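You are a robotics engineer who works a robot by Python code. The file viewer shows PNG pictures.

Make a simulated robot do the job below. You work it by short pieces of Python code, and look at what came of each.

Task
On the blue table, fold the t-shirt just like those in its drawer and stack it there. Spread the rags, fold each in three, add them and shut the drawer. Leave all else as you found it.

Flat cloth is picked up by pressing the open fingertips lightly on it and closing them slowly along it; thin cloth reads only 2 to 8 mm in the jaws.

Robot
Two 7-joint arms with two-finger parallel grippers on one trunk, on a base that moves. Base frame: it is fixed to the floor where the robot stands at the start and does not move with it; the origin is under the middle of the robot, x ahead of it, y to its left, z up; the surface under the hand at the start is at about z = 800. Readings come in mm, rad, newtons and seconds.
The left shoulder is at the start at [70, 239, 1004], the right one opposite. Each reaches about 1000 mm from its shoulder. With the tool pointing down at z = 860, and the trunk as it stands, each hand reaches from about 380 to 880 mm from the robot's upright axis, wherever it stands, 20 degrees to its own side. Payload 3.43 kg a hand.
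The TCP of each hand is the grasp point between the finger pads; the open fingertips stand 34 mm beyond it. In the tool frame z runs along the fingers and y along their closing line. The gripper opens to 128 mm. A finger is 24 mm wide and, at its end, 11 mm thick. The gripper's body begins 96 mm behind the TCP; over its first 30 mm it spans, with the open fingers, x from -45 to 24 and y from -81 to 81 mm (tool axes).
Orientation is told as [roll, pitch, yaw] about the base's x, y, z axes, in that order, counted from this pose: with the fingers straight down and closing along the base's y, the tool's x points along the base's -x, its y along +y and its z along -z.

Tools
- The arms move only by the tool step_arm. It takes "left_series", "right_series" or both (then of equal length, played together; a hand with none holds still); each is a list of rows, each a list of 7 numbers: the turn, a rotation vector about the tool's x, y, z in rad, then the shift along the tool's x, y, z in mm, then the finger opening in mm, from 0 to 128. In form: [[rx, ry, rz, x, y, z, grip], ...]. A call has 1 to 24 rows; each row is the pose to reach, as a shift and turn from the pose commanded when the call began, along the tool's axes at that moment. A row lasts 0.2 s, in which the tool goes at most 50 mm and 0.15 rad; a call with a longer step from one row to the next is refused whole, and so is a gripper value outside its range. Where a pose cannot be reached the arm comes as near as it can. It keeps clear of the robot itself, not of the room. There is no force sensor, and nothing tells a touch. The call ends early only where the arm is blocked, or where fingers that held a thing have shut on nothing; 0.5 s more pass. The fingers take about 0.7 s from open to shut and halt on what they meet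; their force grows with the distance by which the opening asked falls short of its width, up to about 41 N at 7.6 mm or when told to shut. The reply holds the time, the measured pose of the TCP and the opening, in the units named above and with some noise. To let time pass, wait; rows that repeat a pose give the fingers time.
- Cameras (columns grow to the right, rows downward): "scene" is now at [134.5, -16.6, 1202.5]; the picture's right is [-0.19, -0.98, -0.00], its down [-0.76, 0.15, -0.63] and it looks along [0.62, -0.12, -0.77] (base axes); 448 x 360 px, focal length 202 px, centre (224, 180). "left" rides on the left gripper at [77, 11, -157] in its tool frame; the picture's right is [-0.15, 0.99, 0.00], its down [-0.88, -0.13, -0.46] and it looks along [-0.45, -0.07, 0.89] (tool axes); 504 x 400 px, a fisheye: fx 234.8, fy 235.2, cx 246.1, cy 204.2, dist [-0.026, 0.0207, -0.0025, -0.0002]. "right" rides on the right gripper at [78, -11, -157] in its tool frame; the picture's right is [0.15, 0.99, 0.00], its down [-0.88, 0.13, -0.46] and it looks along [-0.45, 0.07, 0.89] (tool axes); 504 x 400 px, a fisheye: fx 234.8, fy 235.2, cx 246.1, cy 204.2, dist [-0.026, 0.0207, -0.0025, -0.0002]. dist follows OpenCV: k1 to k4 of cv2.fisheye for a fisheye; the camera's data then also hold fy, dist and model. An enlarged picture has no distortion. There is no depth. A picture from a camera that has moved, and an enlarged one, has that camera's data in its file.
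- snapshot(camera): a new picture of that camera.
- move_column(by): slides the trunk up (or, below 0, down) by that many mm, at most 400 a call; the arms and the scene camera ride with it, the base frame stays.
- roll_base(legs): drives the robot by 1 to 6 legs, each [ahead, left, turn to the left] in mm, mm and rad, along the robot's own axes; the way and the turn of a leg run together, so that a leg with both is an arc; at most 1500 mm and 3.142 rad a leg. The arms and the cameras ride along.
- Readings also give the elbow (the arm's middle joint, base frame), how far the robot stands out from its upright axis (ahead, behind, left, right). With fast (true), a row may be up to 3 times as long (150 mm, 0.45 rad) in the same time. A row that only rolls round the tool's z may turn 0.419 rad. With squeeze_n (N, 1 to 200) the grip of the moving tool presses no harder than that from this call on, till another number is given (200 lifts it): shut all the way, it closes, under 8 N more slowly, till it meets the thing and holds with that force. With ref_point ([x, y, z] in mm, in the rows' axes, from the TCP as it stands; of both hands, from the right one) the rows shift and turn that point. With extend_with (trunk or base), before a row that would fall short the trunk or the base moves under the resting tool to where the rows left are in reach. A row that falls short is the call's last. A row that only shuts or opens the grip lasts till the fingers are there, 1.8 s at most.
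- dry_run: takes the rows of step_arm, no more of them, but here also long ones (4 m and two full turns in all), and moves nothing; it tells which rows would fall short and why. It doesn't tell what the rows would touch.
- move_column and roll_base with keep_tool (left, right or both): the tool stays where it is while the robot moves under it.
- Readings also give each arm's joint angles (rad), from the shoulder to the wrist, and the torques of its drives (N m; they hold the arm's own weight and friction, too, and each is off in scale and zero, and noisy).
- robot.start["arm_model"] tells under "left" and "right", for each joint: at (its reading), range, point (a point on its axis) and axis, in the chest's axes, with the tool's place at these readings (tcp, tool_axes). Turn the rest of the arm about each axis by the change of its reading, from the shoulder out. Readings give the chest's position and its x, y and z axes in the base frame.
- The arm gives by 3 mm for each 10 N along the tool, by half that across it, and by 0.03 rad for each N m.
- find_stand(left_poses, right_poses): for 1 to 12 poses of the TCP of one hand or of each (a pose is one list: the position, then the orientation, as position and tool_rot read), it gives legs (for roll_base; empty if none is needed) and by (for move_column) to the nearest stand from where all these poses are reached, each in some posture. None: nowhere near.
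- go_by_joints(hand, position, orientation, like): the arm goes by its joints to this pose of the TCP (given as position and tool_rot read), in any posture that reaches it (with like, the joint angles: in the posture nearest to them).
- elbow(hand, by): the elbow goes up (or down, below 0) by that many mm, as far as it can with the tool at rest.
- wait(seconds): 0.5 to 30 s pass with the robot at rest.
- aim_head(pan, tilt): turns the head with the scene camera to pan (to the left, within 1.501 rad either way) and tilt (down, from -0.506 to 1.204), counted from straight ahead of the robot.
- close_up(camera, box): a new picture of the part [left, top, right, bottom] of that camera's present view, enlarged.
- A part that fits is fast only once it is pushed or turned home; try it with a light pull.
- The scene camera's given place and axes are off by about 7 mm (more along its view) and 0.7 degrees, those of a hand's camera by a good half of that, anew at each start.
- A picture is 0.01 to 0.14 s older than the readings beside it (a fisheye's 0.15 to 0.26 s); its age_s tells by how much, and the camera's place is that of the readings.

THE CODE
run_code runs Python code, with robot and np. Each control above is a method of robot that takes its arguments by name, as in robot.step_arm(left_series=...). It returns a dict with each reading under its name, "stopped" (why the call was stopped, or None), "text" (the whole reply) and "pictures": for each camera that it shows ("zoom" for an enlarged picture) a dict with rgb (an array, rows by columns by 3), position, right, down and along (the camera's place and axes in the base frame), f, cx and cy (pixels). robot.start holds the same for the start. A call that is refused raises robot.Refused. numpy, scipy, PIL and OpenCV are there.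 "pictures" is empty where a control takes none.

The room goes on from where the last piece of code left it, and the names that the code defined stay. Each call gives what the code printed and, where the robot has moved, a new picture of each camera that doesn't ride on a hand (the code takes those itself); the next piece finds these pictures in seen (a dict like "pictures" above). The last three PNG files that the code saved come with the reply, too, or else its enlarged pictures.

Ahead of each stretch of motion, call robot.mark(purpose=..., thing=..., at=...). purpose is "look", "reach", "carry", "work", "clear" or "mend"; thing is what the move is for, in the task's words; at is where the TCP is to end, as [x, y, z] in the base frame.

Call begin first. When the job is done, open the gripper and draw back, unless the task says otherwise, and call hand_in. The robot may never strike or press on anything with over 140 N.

Request:
begin()

```text
The code runs in /workdir/runs/start0.
time_s: 0.0
left_position: [348.1, 96.7, 830.7]
left_tool_rot: [0.002, 0.002, 0.0]
left_grip_width: 128.0
left_joint angles: [1.398, 0.422, -1.133, 2.498, 1.773, -1.918, 2.077]
left_joint torques: [14.58, 1.66, 5.4, -1.7, -0.23, -0.08, 0.26]
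left_elbow: [469.0, 388.0, 948.0]
right_position: [431.2, -295.4, 889.9]
right_tool_rot: [0.005, 0.002, -0.003]
right_grip_width: 128.0
right_joint angles: [1.85, 1.073, -1.501, 2.297, 1.88, -1.71, 1.253]
right_joint torques: [17.61, -4.58, 6.54, -3.27, 0.14, -0.13, -0.02]
right_elbow: [293.0, -600.0, 1070.0]
trunk travel left (down, up): [-484.0, 456.0]
robot x, y, heading: [-3.7, 0.0, -0.005]
stands out: [540.0, 300.0, 470.0, 670.0]
chest position: [3.5, -1.0, 1003.4]
chest axes: [[1.0, 0.0, -0.0035], [0.0, 1.0, 0.001], [0.0035, -0.001, 1.0]]
head pan, tilt: [-0.19, 0.881]
at 0 s; pictures: scene
```

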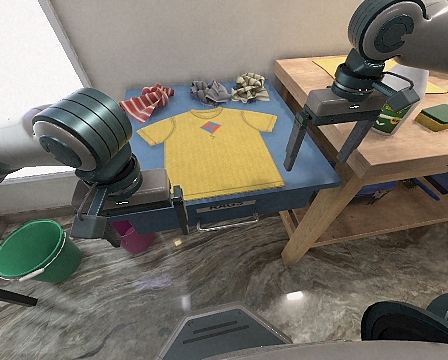

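```python
from PIL import Image
import json
print(robot.start.keys())
for k,v in robot.start.items():
    if k not in('pictures','text'): print(k,v)
p=robot.start['pictures']['scene']
print({k:v for k,v in p.items() if k!='rgb'})
r=robot.close_up(camera='scene',box=[100,60,350,260])
print(r['text']); print({k:v for k,v in r['pictures']['zoom'].items() if k!='rgb'}, r['pictures']['zoom']['rgb'].shape)
r2=robot.close_up(camera='scene',box=[110,60,290,130])
r3=robot.close_up(camera='scene',box=[160,170,310,250])
```

```text
dict_keys(['stopped', 'text', 'time_s', 'left_position', 'left_tool_rot', 'left_grip_width', 'left_joint angles', 'left_joint torques', 'left_elbow', 'right_position', 'right_tool_rot', 'right_grip_width', 'right_joint angles', 'right_joint torques', 'right_elbow', 'trunk travel left (down, up)', 'robot x, y, heading', 'stands out', 'chest position', 'chest axes', 'head pan, tilt', 'pictures', 'arm_model'])
stopped None
time_s 0.0
left_position [348.1, 96.7, 830.7]
left_tool_rot [0.002, 0.002, 0.0]
left_grip_width 128.0
left_joint angles [1.398, 0.422, -1.133, 2.498, 1.773, -1.918, 2.077]
left_joint torques [14.58, 1.66, 5.4, -1.7, -0.23, -0.08, 0.26]
left_elbow [469.0, 388.0, 948.0]
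right_position [431.2, -295.4, 889.9]
right_tool_rot [0.005, 0.002, -0.003]
right_grip_width 128.0
right_joint angles [1.85, 1.073, -1.501, 2.297, 1.88, -1.71, 1.253]
right_joint torques [17.61, -4.58, 6.54, -3.27, 0.14, -0.13, -0.02]
right_elbow [293.0, -600.0, 1070.0]
trunk travel left (down, up) [-484.0, 456.0]
robot x, y, heading [-3.7, 0.0, -0.005]
stands out [540.0, 300.0, 470.0, 670.0]
chest position [3.5, -1.0, 1003.4]
chest axes [[1.0, 0.0, -0.0035], [0.0, 1.0, 0.001], [0.0035, -0.001, 1.0]]
head pan, tilt [-0.19, 0.881]
arm_model {'left': {'at': [1.39783, 0.42185, -1.13202, 2.49826, 1.77256, -1.91759, 2.07677], 'range': [[-1.15192, 2.96706], [-0.40143, 2.56563], [-2.56563, 2.56563], [0.03491, 2.51327], [-2.86234, 2.86234], [-2.00713, 2.00713], [-3.00197, 3.00197]], 'point': [[66.5, 164.3, 0.4], [66.5, 240.4, 0.4], [182.1, 293.0, -19.5], [466.0, 388.8, -54.0], [445.8, 286.6, -11.4], [341.1, 98.3, 65.9], [341.3, 98.3, 10.9]], 'axis': [[0.0, -1.0, 0.001], [0.1686, 0.0009, 0.9857], [-0.8993, -0.4092, 0.1542], [0.0188, -0.3885, -0.9213], [0.4574, 0.8227, -0.3376], [-0.8748, 0.4845, -0.0046], [-0.0052, 0.0, 1.0]], 'slides': [False, False, False, False, False, False, False], 'tcp': [342.3, 98.3, -170.1], 'tool_axes': [[-1.0, -0.0002, -0.0052], [-0.0002, 1.0, 0.0], [0.0052, 0.0, -1.0]]}, 'right': {'at': [1.84918, 1.07355, -1.50133, 2.29616, 1.88024, -1.71007, 1.25315], 'range': [[-1.15192, 2.96706], [-0.40143, 2.56563], [-2.56563, 2.56563], [0.03491, 2.51327], [-2.86234, 2.86234], [-2.00713, 2.00713], [-3.00197, 3.00197]], 'point': [[66.5, -162.3, 0.7], [66.5, -238.5, 0.8], [125.4, -351.4, 18.0], [289.6, -599.4, 68.1], [352.2, -509.4, 93.6], [423.6, -294.4, 126.4], [423.9, -294.2, 71.4]], 'axis': [[0.0, -1.0, 0.001], [0.2782, -0.0009, -0.9605], [0.4582, -0.8788, 0.1335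], [-0.336, -0.0322, 0.9413], [0.3119, 0.9392, 0.1434], [0.9488, -0.3157, 0.0045], [0.0057, 0.003, -1.0]], 'slides': [False, False, False, False, False, False, False], 'tcp': [425.0, -293.7, -109.6], 'tool_axes': [[-1.0, 0.0036, -0.0057], [0.0036, 1.0, 0.003], [0.0057, 0.003, -1.0]]}}
{'position': array([ 134.5,  -16.6, 1202.5]), 'right': array([-1.889e-01, -9.820e-01, -3.000e-04]), 'down': array([-0.7597,  0.1464, -0.6336]), 'along': array([ 0.6222, -0.1195, -0.7737]), 'f': 202.1, 'cx': 224.0, 'cy': 180.0, 'age_s': 0.106}
1.79 times; it has an f, cx and cy of its own
{'position': array([ 134.5,  -16.6, 1202.5]), 'right': array([-1.889e-01, -9.820e-01, -3.000e-04]), 'down': array([-0.7597,  0.1464, -0.6336]), 'along': array([ 0.6222, -0.1195, -0.7737]), 'f': 362.2, 'cx': 222.2, 'cy': 215.8, 'age_s': 0.106} (360, 448, 3)
at 0 s; pictures: 002_zoom.png, 003_zoom.png, 004_zoom.png
```

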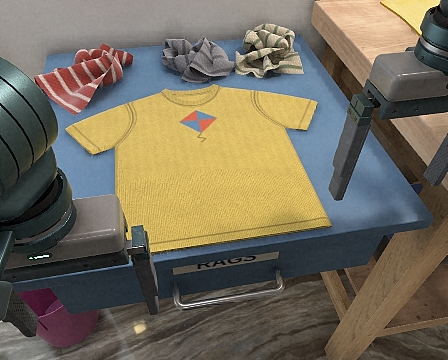

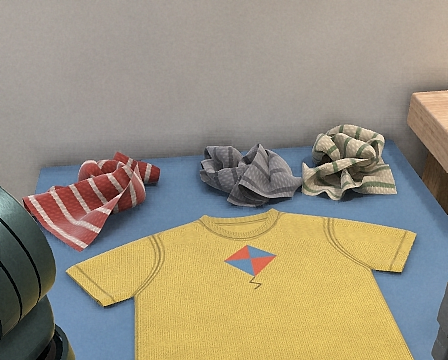

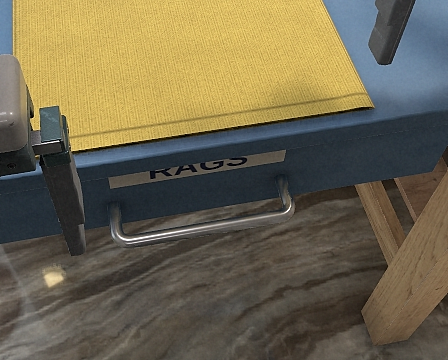

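```python
import cv2,os
def save(p,name,scale=2):
    im=Image.fromarray(p['rgb'] if isinstance(p,dict) else p)
    if scale!=1: im=im.resize((int(im.width*scale),int(im.height*scale)),Image.LANCZOS)
    im.save(name)
def snap(c):
    r=robot.snapshot(camera=c); return r['pictures'][c]
L0=snap('left');R0=snap('right');S0=snap('scene')
for p in (L0,R0): print({k:v for k,v in p.items() if k!='rgb'})
save(L0,'l.png');save(R0,'r.png');save(S0,'s.png',2.5)
```

```text
{'position': array([271. , 107.9, 987.3]), 'right': array([0.1473, 0.989 , 0.0018]), 'down': array([ 0.8812, -0.132 ,  0.4539]), 'along': array([ 0.4492, -0.0653, -0.891 ]), 'f': 234.8, 'cx': 246.1, 'cy': 204.2, 'fy': 235.2, 'dist': array([-0.026 ,  0.0207, -0.0025, -0.0002]), 'model': 'fisheye', 'age_s': 0.176}
{'position': array([ 353.5, -307.3, 1046.9]), 'right': array([-0.1417,  0.9899,  0.0052]), 'down': array([0.8819, 0.1237, 0.4549]), 'along': array([ 0.4497,  0.069 , -0.8905]), 'f': 234.8, 'cx': 246.1, 'cy': 204.2, 'fy': 235.2, 'dist': array([-0.026 ,  0.0207, -0.0025, -0.0002]), 'model': 'fisheye', 'age_s': 0.221}
at 0 s; pictures: l.png, r.png, s.png
```

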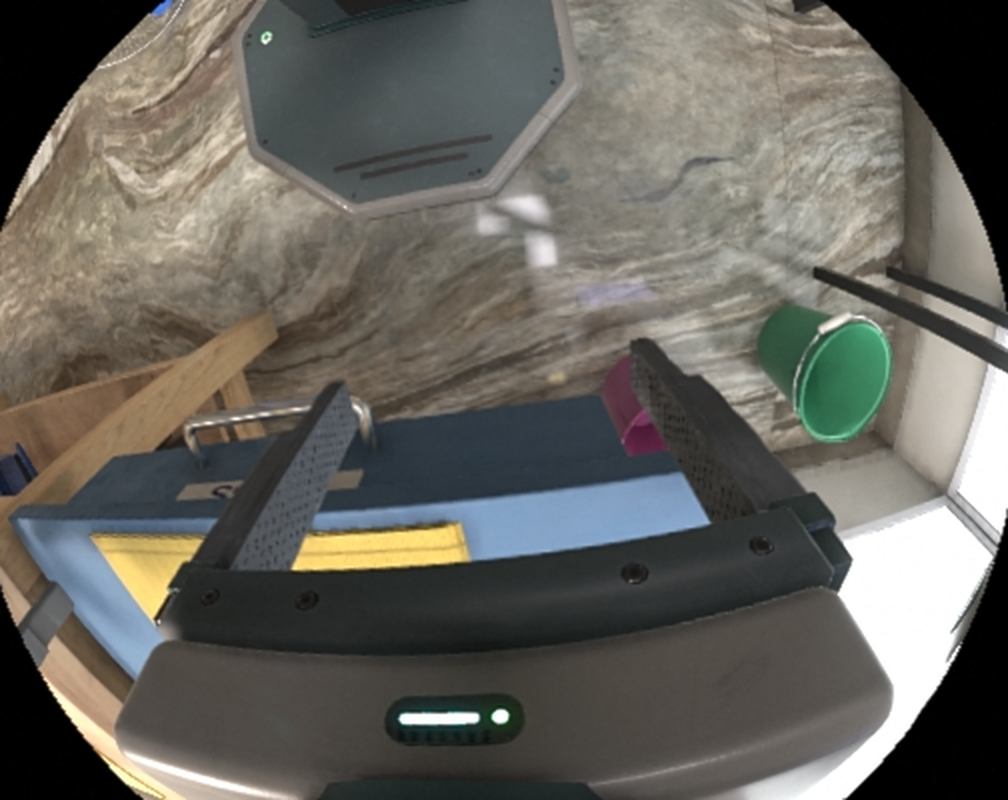

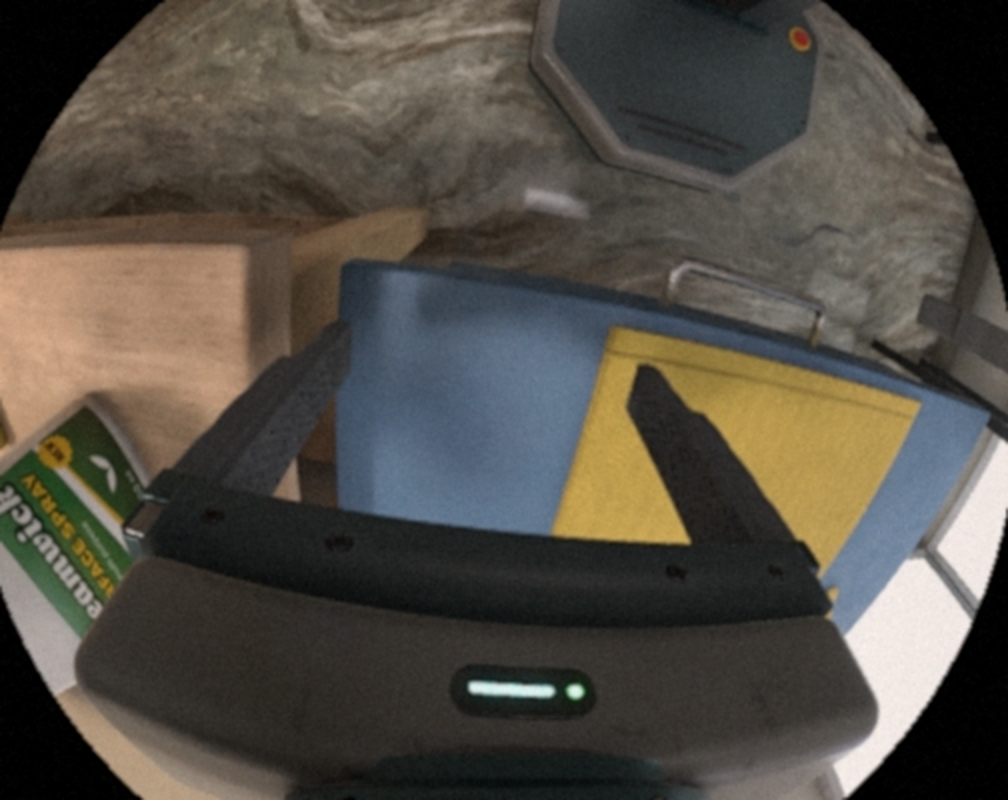

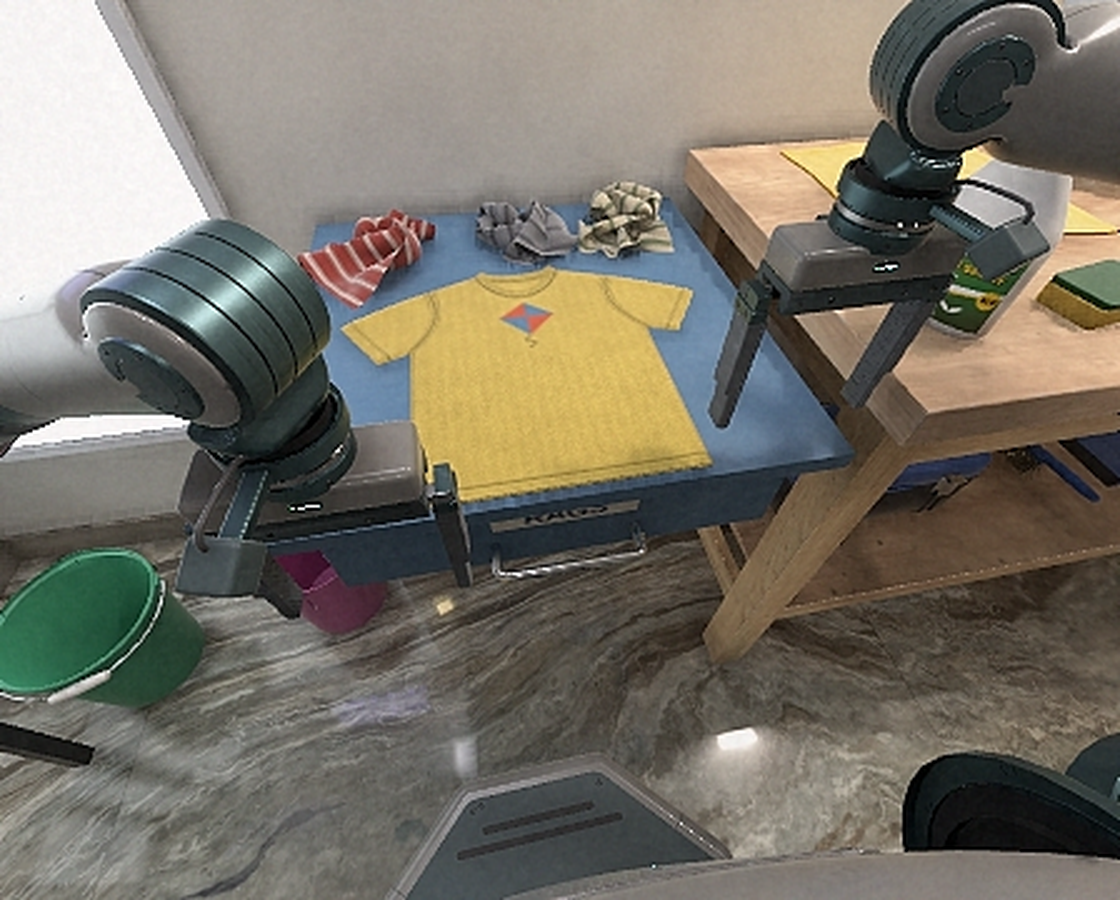

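```python
def ray(p,u,v):
    fy=p.get('fy',p['f'])
    x=(u-p['cx'])/p['f']; y=(v-p['cy'])/fy
    if p.get('model')=='fisheye':
        k=p['dist']; td=np.hypot(x,y); t=td
        for _ in range(20):
            t2=t*t; f=t*(1+k[0]*t2+k[1]*t2**2+k[2]*t2**3+k[3]*t2**4)-td
            df=1+3*k[0]*t2+5*k[1]*t2**2+7*k[2]*t2**3+9*k[3]*t2**4
            t-=f/df
        s=np.sin(t)/max(td,1e-9); d=np.array([x*s,y*s,np.cos(t)])
    else: d=np.array([x,y,1.])
    w=d[0]*np.array(p['right'])+d[1]*np.array(p['down'])+d[2]*np.array(p['along'])
    return np.array(p['position'],float),w/np.linalg.norm(w)
def onz(p,u,v,z):
    o,d=ray(p,u,v); return o+d*(z-o[2])/d[2]
def proj(p,P):
    P=np.asarray(P,float); q=P-np.array(p['position'])
    x=q@np.array(p['right']);y=q@np.array(p['down']);z=q@np.array(p['along'])
    fy=p.get('fy',p['f'])
    if p.get('model')=='fisheye':
        k=p['dist']; r=np.hypot(x,y); t=np.arctan2(r,z); t2=t*t
        td=t*(1+k[0]*t2+k[1]*t2**2+k[2]*t2**3+k[3]*t2**4)
        s=td/np.maximum(r,1e-9); return np.stack([p['cx']+p['f']*x*s,p['cy']+fy*y*s],-1)
    z=np.where(z>1e-6,z,1e-6)
    return np.stack([p['cx']+p['f']*x/z,p['cy']+fy*y/z],-1)
def tri(obs):
    A=np.zeros((3,3));b=np.zeros(3);rs=[]
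    for p,u,v in obs:
        o,d=ray(p,u,v);M=np.eye(3)-np.outer(d,d);A+=M;b+=M@o;rs.append((o,M))
    X=np.linalg.solve(A,b)
    return X.round(1),[round(float(np.linalg.norm(M@(X-o))),1) for o,M in rs]
print('hem R',tri([(S0,710/2.5,464/2.5),(L0,92/2,535/2),(R0,612/2,326/2)]))
print('hem L',tri([(L0,462/2,522/2),(R0,921/2,404/2)]))
print('table FR',tri([(S0,852/2.5,455/2.5),(L0,17/2,518/2),(R0,343/2,270/2)]))
print('table FL',tri([(L0,683/2,474/2),(R0,990/2,415/2)]))
print('handle R',tri([(S0,641/2.5,553/2.5),(L0,190/2,427/2),(R0,684/2,265/2)]))
print('handle L',tri([(S0,499/2.5,573/2.5),(L0,362/2,404/2),(R0,820/2,305/2)]))
```

```text
hem R (array([ 419.9, -227. ,  798.7]), [6.0, 7.8, 2.3])
hem L (array([423.7,  69.3, 803.7]), [1.7, 1.7])
table FR (array([ 412. , -384.5,  785.8]), [6.4, 9.4, 3.1])
table FL (array([407.4, 180.5, 817.7]), [2.7, 2.7])
handle R (array([ 383.2, -152.9,  707.2]), [8.1, 8.7, 0.7])
handle L (array([3.871e+02, 1.000e-01, 7.034e+02]), [5.1, 9.3, 5.0])
at 0 s; pictures: none, as the robot has not moved
```

```python
from PIL import ImageDraw
def zoom(cam,box):
    return robot.close_up(camera=cam,box=[int(b) for b in box])['pictures']['zoom']
def ortho(pics,xr,yr,z,s=1.2,grid=50,name=None):
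    # image: up = +x, left = +y ; s px per mm
    H=int((xr[1]-xr[0])*s);W=int((yr[1]-yr[0])*s)
    X=xr[1]-(np.arange(H)+.5)/s;Y=yr[1]-(np.arange(W)+.5)/s
    XX,YY=np.meshgrid(X,Y,indexing='ij');P=np.stack([XX,YY,np.full_like(XX,z)],-1)
    out=np.zeros((H,W,3),np.uint8)
    for p in pics:
        uv=proj(p,P).astype(np.float32);h,w=p['rgb'].shape[:2]
        m=(uv[...,0]>=1)&(uv[...,0]<w-1)&(uv[...,1]>=1)&(uv[...,1]<h-1)&(((P-p['position'])@np.array(p['along']))>0)
        im=cv2.remap(np.ascontiguousarray(p['rgb']),uv[...,0]-.5,uv[...,1]-.5,cv2.INTER_CUBIC)
        out[m]=im[m]
    raw=out.copy()
    im=Image.fromarray(out)
    if grid:
        d=ImageDraw.Draw(im,'RGBA')
        for x in range(int(np.ceil(xr[0]/grid))*grid,int(xr[1])+1,grid):
            r=(xr[1]-x)*s;d.line([(0,r),(W,r)],fill=(255,255,255,70));d.text((2,r+1),str(x),fill=(255,255,0,255))
        for y in range(int(np.ceil(yr[0]/grid))*grid,int(yr[1])+1,grid):
            c=(yr[1]-y)*s;d.line([(c,0),(c,H)],fill=(255,255,255,70));d.text((c+2,1),str(y),fill=(255,255,0,255))
    if name: im.save(name)
    return raw
def tiles(xr,yr,z,n=2,m=2,cam='scene'):
    base=snap(cam);pics=[base]
    xs=np.linspace(xr[0],xr[1],n+1);ys=np.linspace(yr[0],yr[1],m+1)
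    h,w=base['rgb'].shape[:2]
    for i in range(n):
        for j in range(m):
            uv=proj(base,np.array([[x,y,z] for x in xs[i:i+2] for y in ys[j:j+2]]))
            l,t=np.maximum(uv.min(0)-3,0);r,b=np.minimum(uv.max(0)+3,[w,h])
            if r-l<8 or b-t<8: continue
            pics.append(zoom(cam,[l,t,r,b]))
    return pics
def topview(xr=(350,1050),yr=(-450,350),z=800,s=1.3,n=3,m=3,name='top.png',grid=50):
    pics=tiles(xr,yr,z,n,m); raw=ortho(pics,xr,yr,z,s,grid,name); return pics,raw
T0,raw0=topview()
```

```text
at 0 s; pictures: top.png
```

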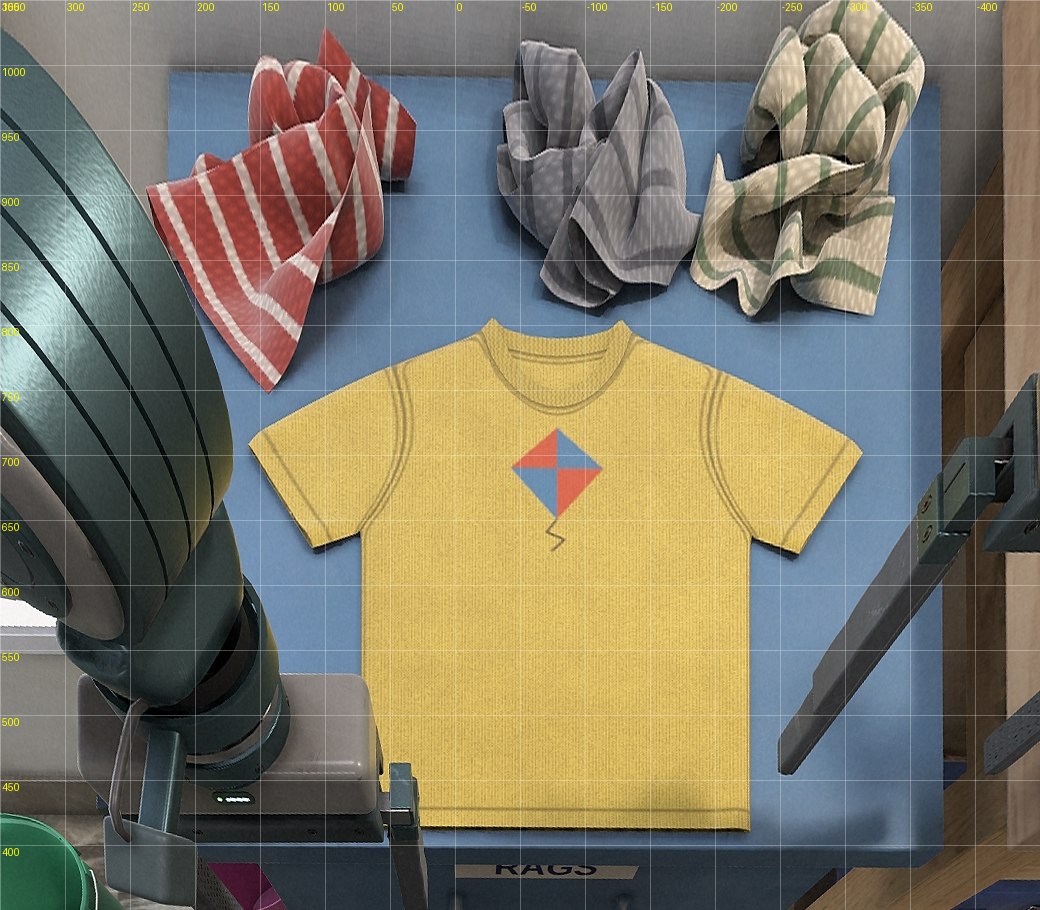

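```python
Zs=zoom('scene',[185,190,270,245]);Zl=zoom('left',[70,180,210,265]);Zr=zoom('right',[315,110,435,190])
save(Zs,'a.png');save(Zl,'b.png');save(Zr,'c.png')
for z in (Zs,Zl,Zr): print({k:v for k,v in z.items() if k!='rgb'},z['rgb'].shape)
```

```text
{'position': array([ 134.5,  -16.6, 1202.5]), 'right': array([-1.889e-01, -9.820e-01, -3.000e-04]), 'down': array([-0.7597,  0.1464, -0.6336]), 'along': array([ 0.6222, -0.1195, -0.7737]), 'f': 1065.3, 'cx': 205.6, 'cy': -17.6, 'age_s': 0.106} (360, 448, 3)
{'position': array([271. , 107.9, 987.3]), 'right': array([0.1473, 0.989 , 0.0018]), 'down': array([ 0.8812, -0.132 ,  0.4539]), 'along': array([ 0.4492, -0.0653, -0.891 ]), 'f': 615.2, 'cx': 599.3, 'cy': 188.6, 'age_s': 0.176} (504, 504, 3)
{'position': array([ 353.5, -307.3, 1046.9]), 'right': array([-0.1417,  0.9899,  0.0052]), 'down': array([0.8819, 0.1237, 0.4549]), 'along': array([ 0.4497,  0.069 , -0.8905]), 'f': 599.2, 'cx': -181.9, 'cy': 441.2, 'age_s': 0.221} (504, 504, 3)
at 0 s; pictures: a.png, b.png, c.png
```

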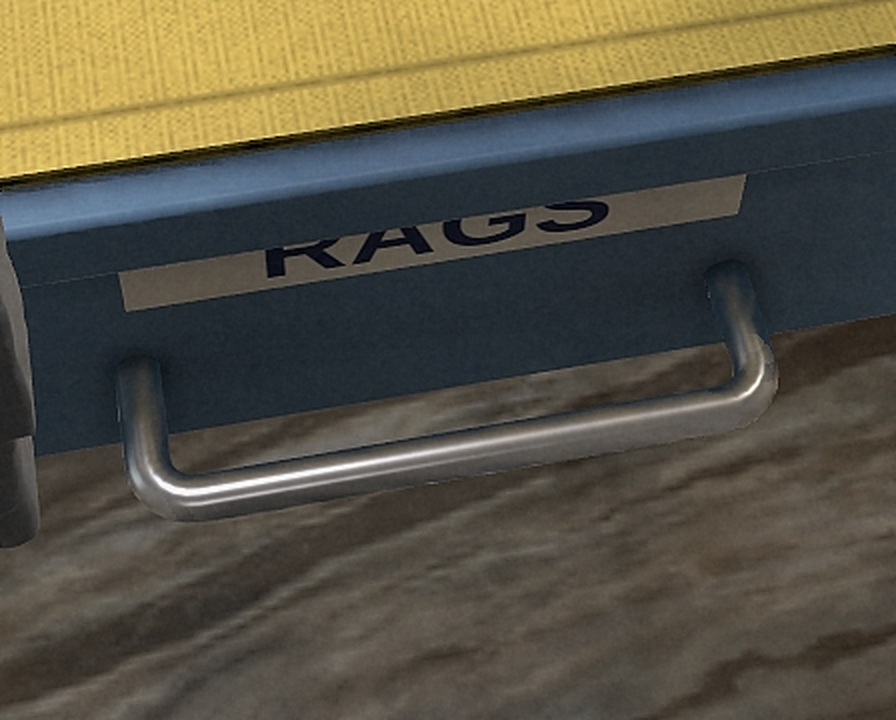

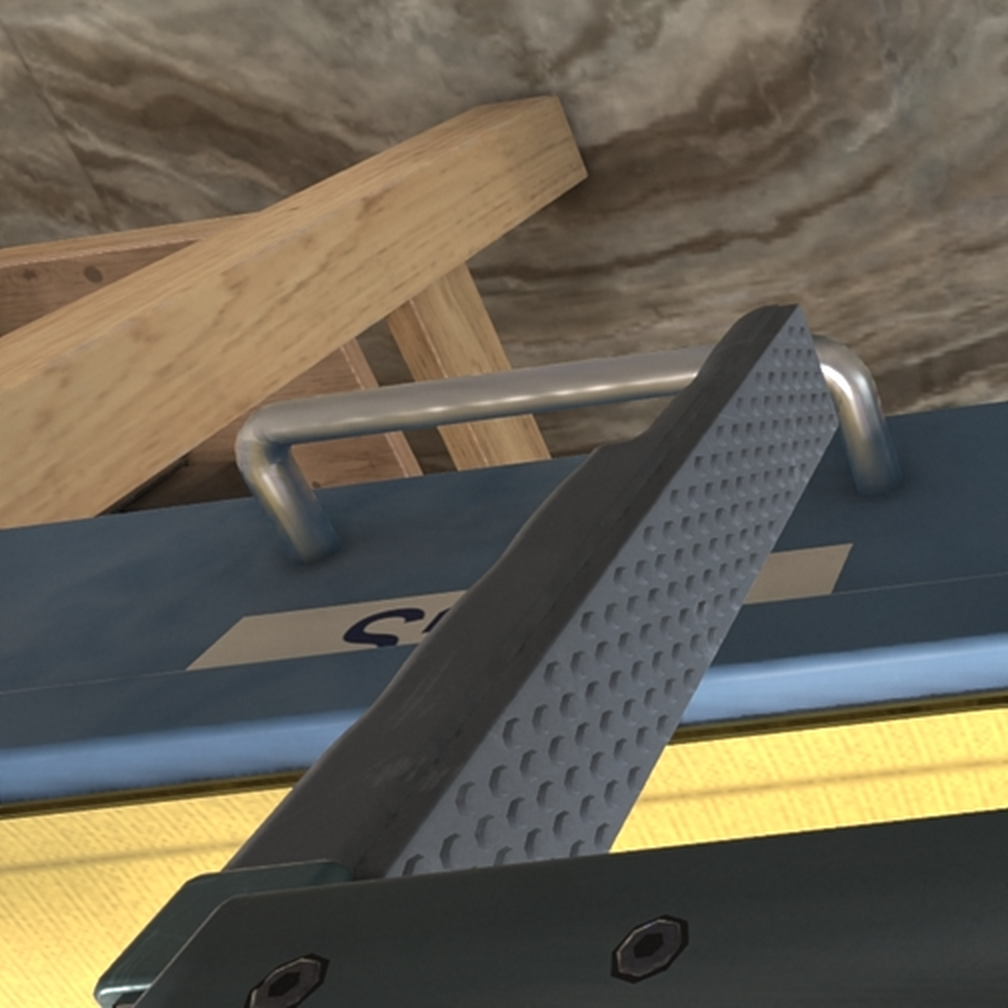

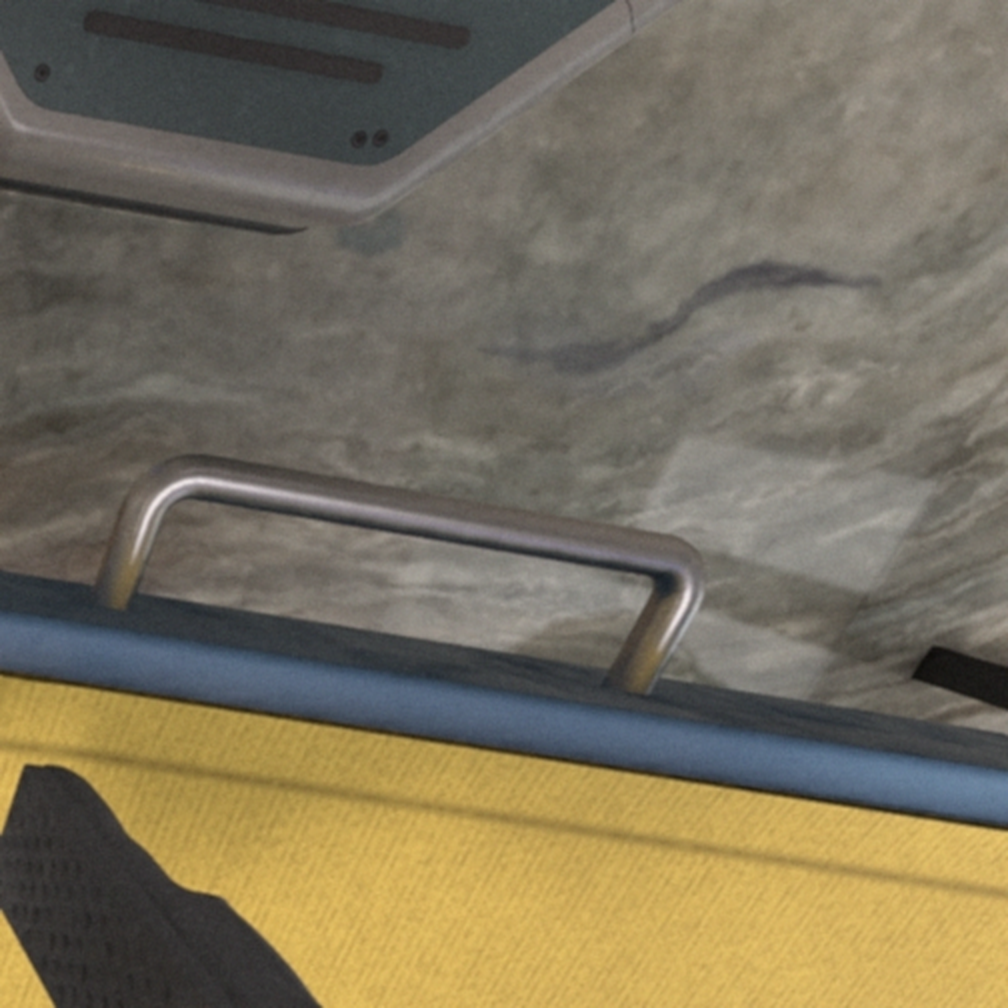

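```python
from scipy.spatial.transform import Rotation as Rot
R0m=np.diag([-1.,1.,-1.])
def Rof(rpy): return Rot.from_euler('xyz',rpy).as_matrix()@R0m
def rpy_of(R): return Rot.from_matrix(R@R0m.T).as_euler('xyz')
st=robot.start
def toolpt(r,h,q): return np.array(r[h+'_position'])+Rof(r[h+'_tool_rot'])@np.array(q,float)
for q in ([12,-64,34],[-12,-64,34]): print(q,proj(Zl,toolpt(st,'left',q))*2)
print('postR',tri([(Zs,729/2,279/2),(Zl,315/2,543/2)]))
print('postL',tri([(Zs,139/2,372/2),(Zl,877/2,478/2)]))
print('cornerR',tri([(Zs,752/2,395/2),(Zl,262/2,432/2),(Zr,165/2,482/2)]))
print('cornerL',tri([(Zs,160/2,492/2),(Zl,845/2,365/2),(Zr,683/2,565/2)]))
print('label',tri([(Zs,738/2,213/2),(Zl,243/2,617/2)]),tri([(Zs,127/2,311/2),(Zl,852/2,543/2)]))
A=zoom('scene',[265,130,360,205]);B=zoom('scene',[160,190,220,250])
def mark_pts(p,pts,name,scale=2):
    im=Image.fromarray(p['rgb']).resize((int(p['rgb'].shape[1]*scale),int(p['rgb'].shape[0]*scale)),Image.LANCZOS);d=ImageDraw.Draw(im)
    for P in pts:
        u,v=proj(p,P)*scale;d.ellipse([u-3,v-3,u+3,v+3],outline=(255,0,0))
    im.save(name)
tips=lambda r,h:[toolpt(r,h,[a,b*r[h+'_grip_width']/2,34]) for a in(-12,12) for b in (-1,1)]
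mark_pts(A,tips(st,'right'),'a.png');mark_pts(B,tips(st,'left'),'b.png')
mark_pts(R0,tips(st,'right'),'c.png')
```

```text
[12, -64, 34] [806.20987974 260.59115746]
[-12, -64, 34] [846.22051431 387.4498732 ]
postR (array([ 419.2, -157.7,  705.5]), [7.4, 7.4])
postL (array([416.9,   2.2, 713.8]), [7.6, 7.6])
cornerR (array([ 384.3, -154.5,  705.4]), [7.3, 7.7, 0.5])
cornerL (array([386.7,  -0. , 704.9]), [7.2, 9.0, 1.9])
label (array([ 420.5, -156.6,  736.4]), [7.3, 7.3]) (array([417.6,   2.5, 742.8]), [7.1, 7.1])
at 0 s; pictures: a.png, b.png, c.png
```

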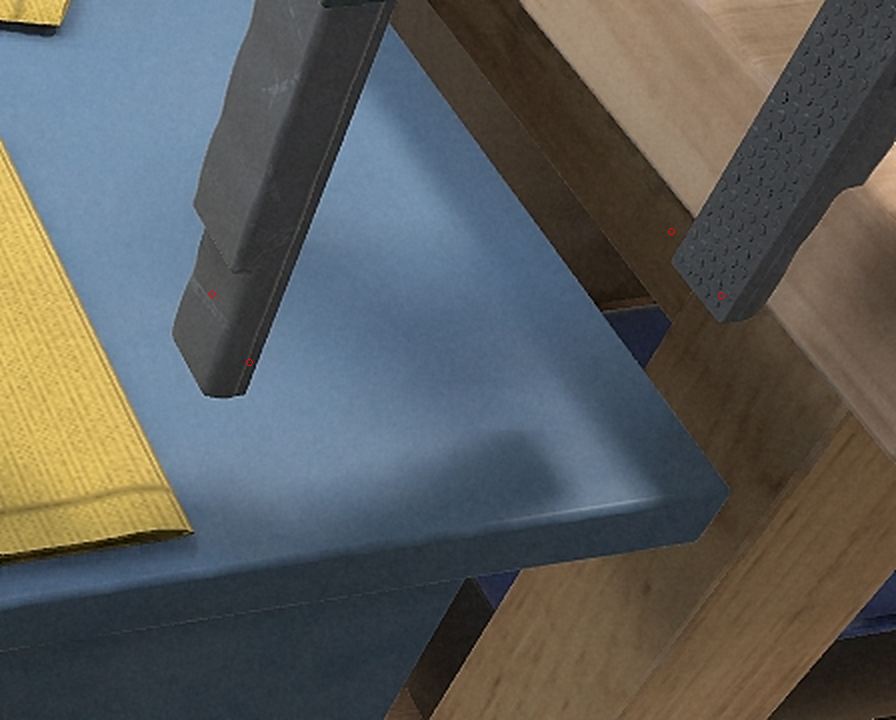

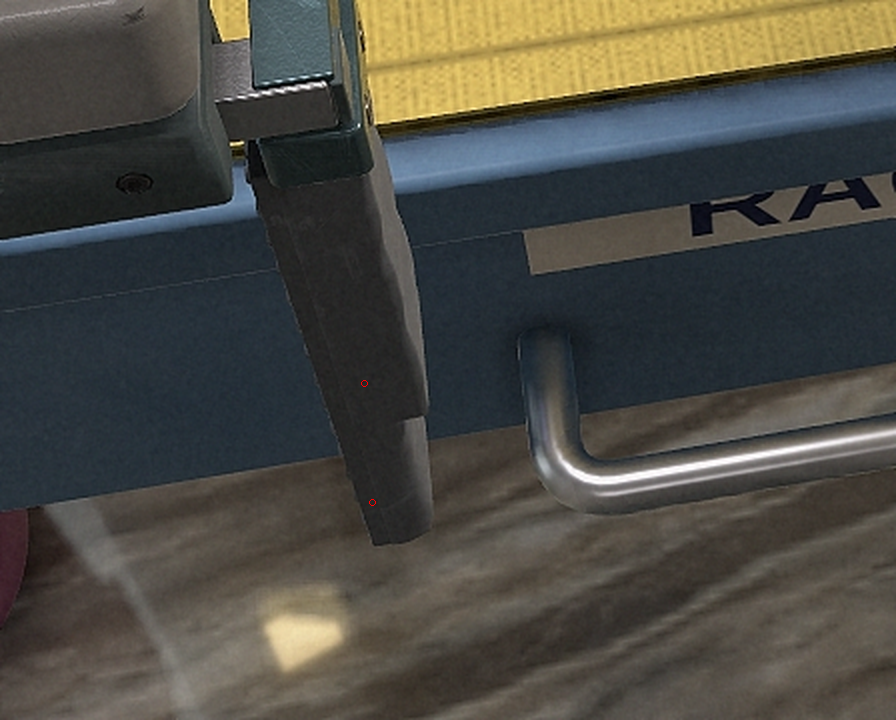

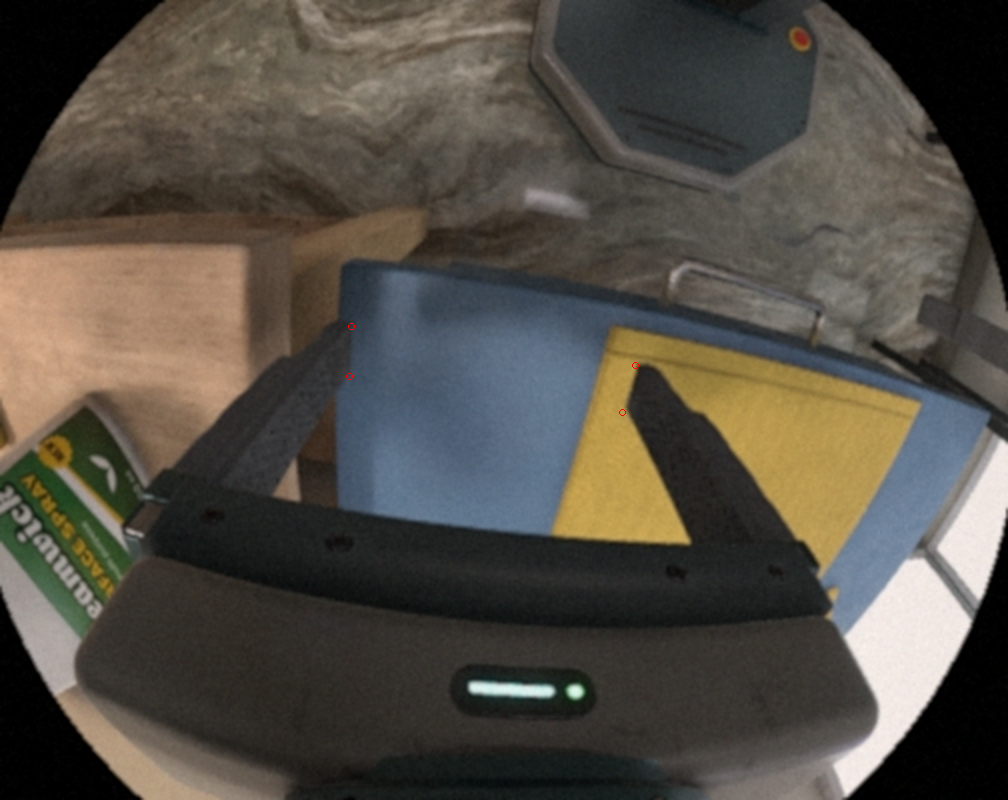

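```python
ZL1=zoom('left',[135,165,215,245]);ZL2=zoom('left',[285,145,365,225]);ZR1=zoom('right',[130,115,210,195]);ZR2=zoom('right',[285,145,365,225])
def cat(ps,name,scale=1.5):
    ims=[p['rgb'] if isinstance(p,dict) else p for p in ps];h=max(i.shape[0] for i in ims)
    ims=[np.pad(i,((0,h-i.shape[0]),(0,0),(0,0))) for i in ims]
    save(np.concatenate(ims,1),name,scale)
cat([ZL1,ZL2],'a.png');cat([ZR1,ZR2],'b.png')
ZL3=zoom('left',[0,230,80,310]);ZL4=zoom('left',[200,230,280,310])
cat([ZL3,ZL4],'c.png')
```

```text
at 0 s; pictures: a.png, b.png, c.png
```

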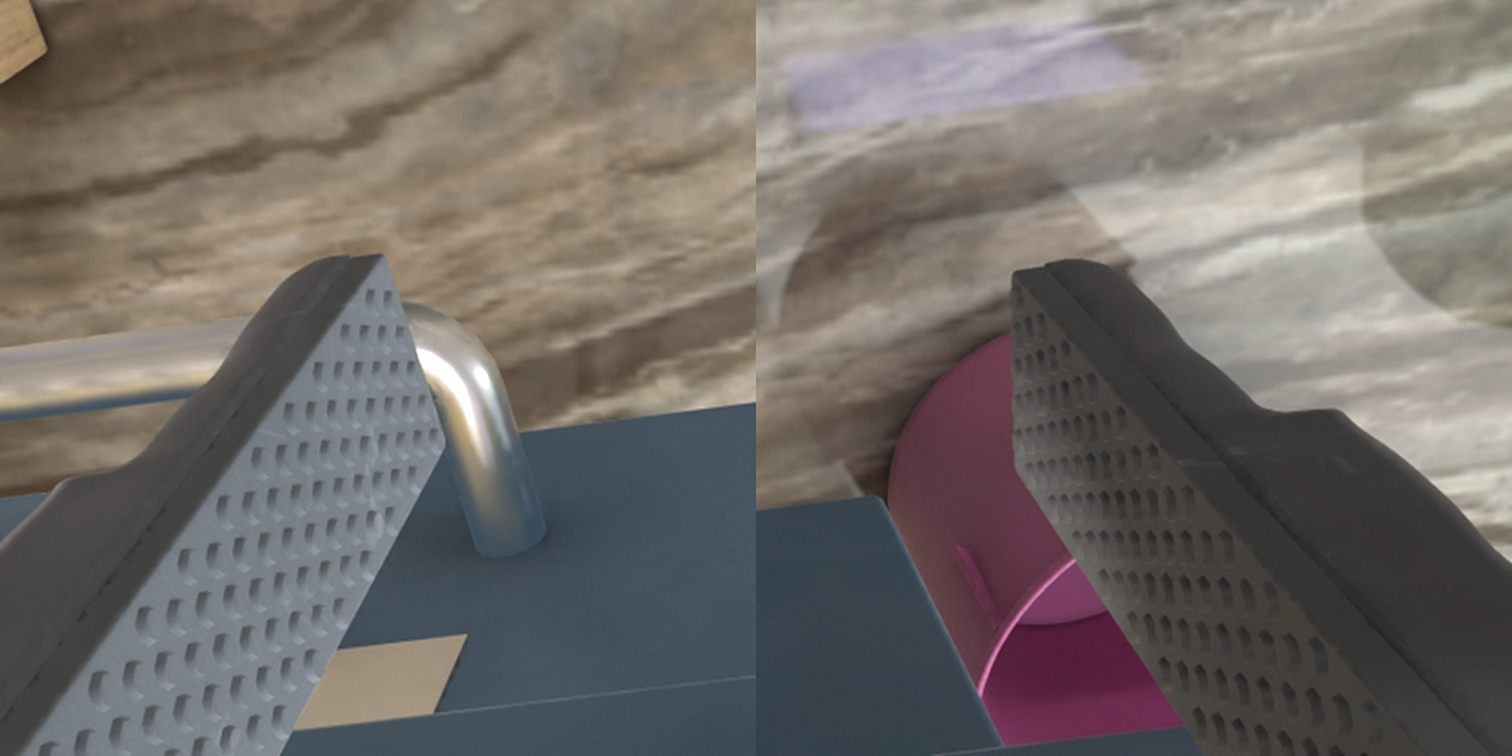

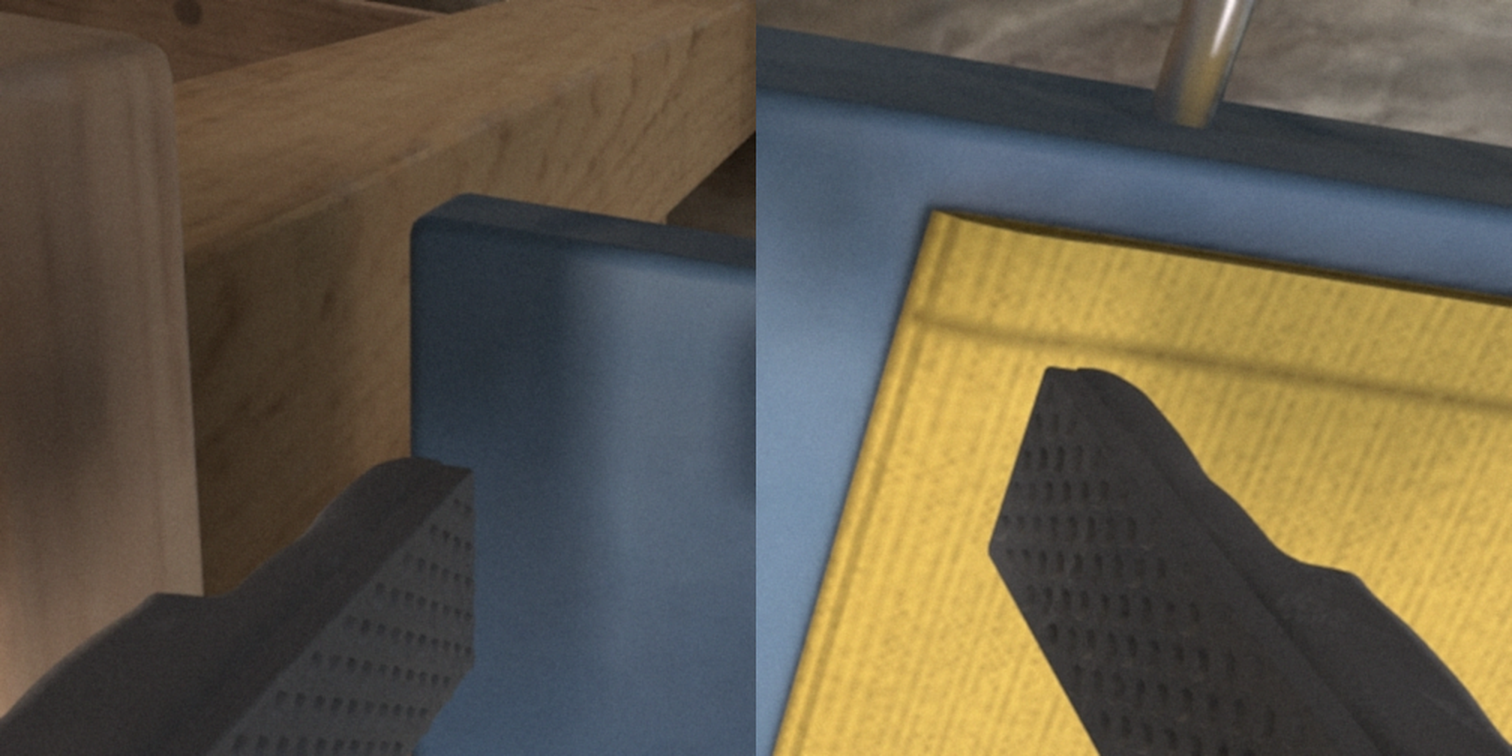

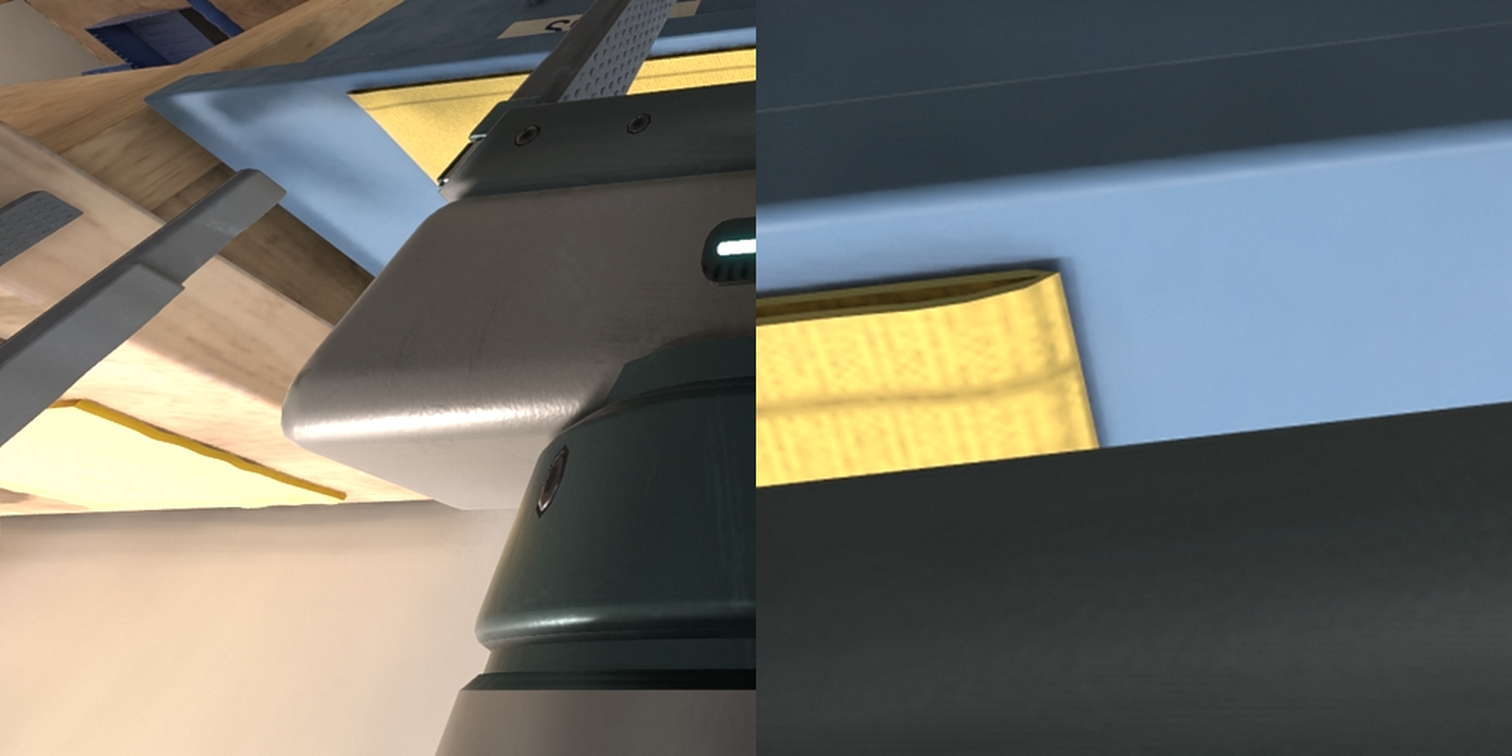

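```python
from scipy.optimize import least_squares
CAL={'scene':np.zeros(6),'left':np.zeros(6),'right':np.zeros(6)}
def corr(p,c):
    q=dict(p);M=np.stack([p['right'],p['down'],p['along']],1)
    q['position']=np.array(p['position'])+M@c[3:];M2=M@Rot.from_rotvec(c[:3]).as_matrix()
    q['right'],q['down'],q['along']=M2.T;return q
def TP(r,h,q): return (np.array(r[h+'_position']),Rof(r[h+'_tool_rot']),np.array(q,float))
KN=[] # cam,pic,u,v,(pos,R,q)
def kn(cam,p,u,v,s,r,h,q): KN.append((cam,p,u/s,v/s,TP(r,h,q)))
kn('left',ZL1,384,255,1.5,st,'left',[12,-64,34]);kn('left',ZL1,445,447,1.5,st,'left',[-12,-64,34])
kn('left',ZL2,257,271,1.5,st,'left',[12,64,34]);kn('left',ZL2,259,465,1.5,st,'left',[-12,64,34])
kn('right',ZR1,472,469,1.5,st,'right',[12,-64,34]);kn('right',ZR1,474,662,1.5,st,'right',[-12,-64,34])
kn('right',ZR2,290,368,1.5,st,'right',[12,64,34]);kn('right',ZR2,233,548,1.5,st,'right',[-12,64,34])
kn('left',ZL3,45,191,1.5,st,'right',[12,-64,34]);kn('left',ZL3,83,212,1.5,st,'right',[-12,-64,34])
kn('scene',A,722,322,2,st,'right',[12,-64,34]);kn('scene',A,672,262,2,st,'right',[-12,-64,34]);kn('scene',A,245,395,2,st,'right',[12,64,34])
kn('scene',B,373,544,2,st,'left',[12,-64,34])
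SH={'hemR':[('scene',A,194/2,533/2),('left',ZL3,347/1.5,93/1.5),('right',ZR2,176/1.5,209/1.5)],
'hemL':[('left',ZL4,304/1.5,272/1.5),('right',R0,921/2,404/2)],
'labL':[('scene',Zs,127/2,311/2),('left',ZL1,467/1.5,634/1.5)],
'labR':[('scene',Zs,738/2,213/2),('left',Zl,243/2,617/2)],
'hR':[('scene',Zs,752/2,395/2),('left',Zl,262/2,432/2),('right',Zr,165/2,482/2)],
'hL':[('scene',Zs,160/2,492/2),('left',Zl,845/2,365/2),('right',Zr,683/2,565/2)],
'tabFRlow':[('scene',A,697/2,541/2),('left',ZL3,186/1.5,73/1.5),('right',ZR1,463/1.5,193/1.5)],
'leg':[('scene',S0,716/2.5,664/2.5),('left',Zl,557/2,97/2)]}
del SH['leg']
def bundle():
    names=list(SH);X0=[tri([(p,u,v) for c,p,u,v in SH[n]])[0] for n in names]
    cams=['scene','left','right']
    def res(x):
        C={c:x[6*i:6*i+6] for i,c in enumerate(cams)};out=[]
        for c in cams:
            sr,stt=(0.010,np.array([5,5,8])) if c=='scene' else (0.006,np.array([3,3,4.5]))
            out+=list(C[c][:3]/sr)+list(C[c][3:]/stt)
        hw,tz=x[18:20];out+=[hw/1.,tz/1.]
        for c,p,u,v,(pos,R,q) in KN:
            q=q+np.array([np.sign(q[0])*hw,0,tz]);o,d=ray(corr(p,C[c]),u,v);e=pos+R@q-o;out+=list((e-d*(e@d))/0.8)
        for i,n in enumerate(names):
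            X=x[20+3*i:23+3*i]
            for c,p,u,v in SH[n]:
                o,d=ray(corr(p,C[c]),u,v);e=X-o;out+=list((e-d*(e@d))/1.2)
        return np.array(out)
    s=least_squares(res,np.concatenate([np.zeros(20),np.ravel(X0)]),x_scale=np.concatenate([np.tile([.01]*3+[5]*3,3),np.ones(2+3*len(names))]))
    for i,c in enumerate(cams): CAL[c]=s.x[6*i:6*i+6];print(c,CAL[c].round(4))
    print('hw,tz',s.x[18:20],'cost',s.cost,'max',np.abs(s.fun).max())
    for i,n in enumerate(names): print(n,s.x[20+3*i:23+3*i].round(1))
bundle()
```

```text
scene [ 5.5000e-03 -1.8000e-03  2.4000e-03  1.1050e+00 -5.5041e+00 -2.4980e-01]
left [ 2.2000e-03 -4.0000e-03  1.6000e-03  2.3684e+00 -5.7602e+00 -1.6417e+00]
right [-1.9000e-03 -2.1000e-03 -8.0000e-04 -3.3170e-01  1.2963e+00  1.4901e+00]
hw,tz [-0.63186881 -0.07520826] cost 9.93054453020794 max 1.9200727455174194
hemR [ 419.4 -230.6  801.2]
hemL [424.5  70.9 798.8]
labL [423.1   1.2 736.3]
labR [ 422.6 -159.   734.8]
hR [ 385.9 -155.7  704.8]
hL [ 3.890e+02 -2.000e-01  7.027e+02]
tabFRlow [ 404.9 -382.   776.9]
at 0 s; pictures: none, as the robot has not moved
```

```python
_snap0=snap
def snap(c):
    return corr(robot.snapshot(camera=c)['pictures'][c],CAL[c])
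def zoom(cam,box):
    return corr(robot.close_up(camera=cam,box=[int(b) for b in box])['pictures']['zoom'],CAL[cam])
a=zoom('left',[110,0,300,120]);b=zoom('right',[255,0,420,110])
cat([a,b],'a.png')
T0,raw0=topview()
```

```text
at 0 s; pictures: a.png, top.png
```

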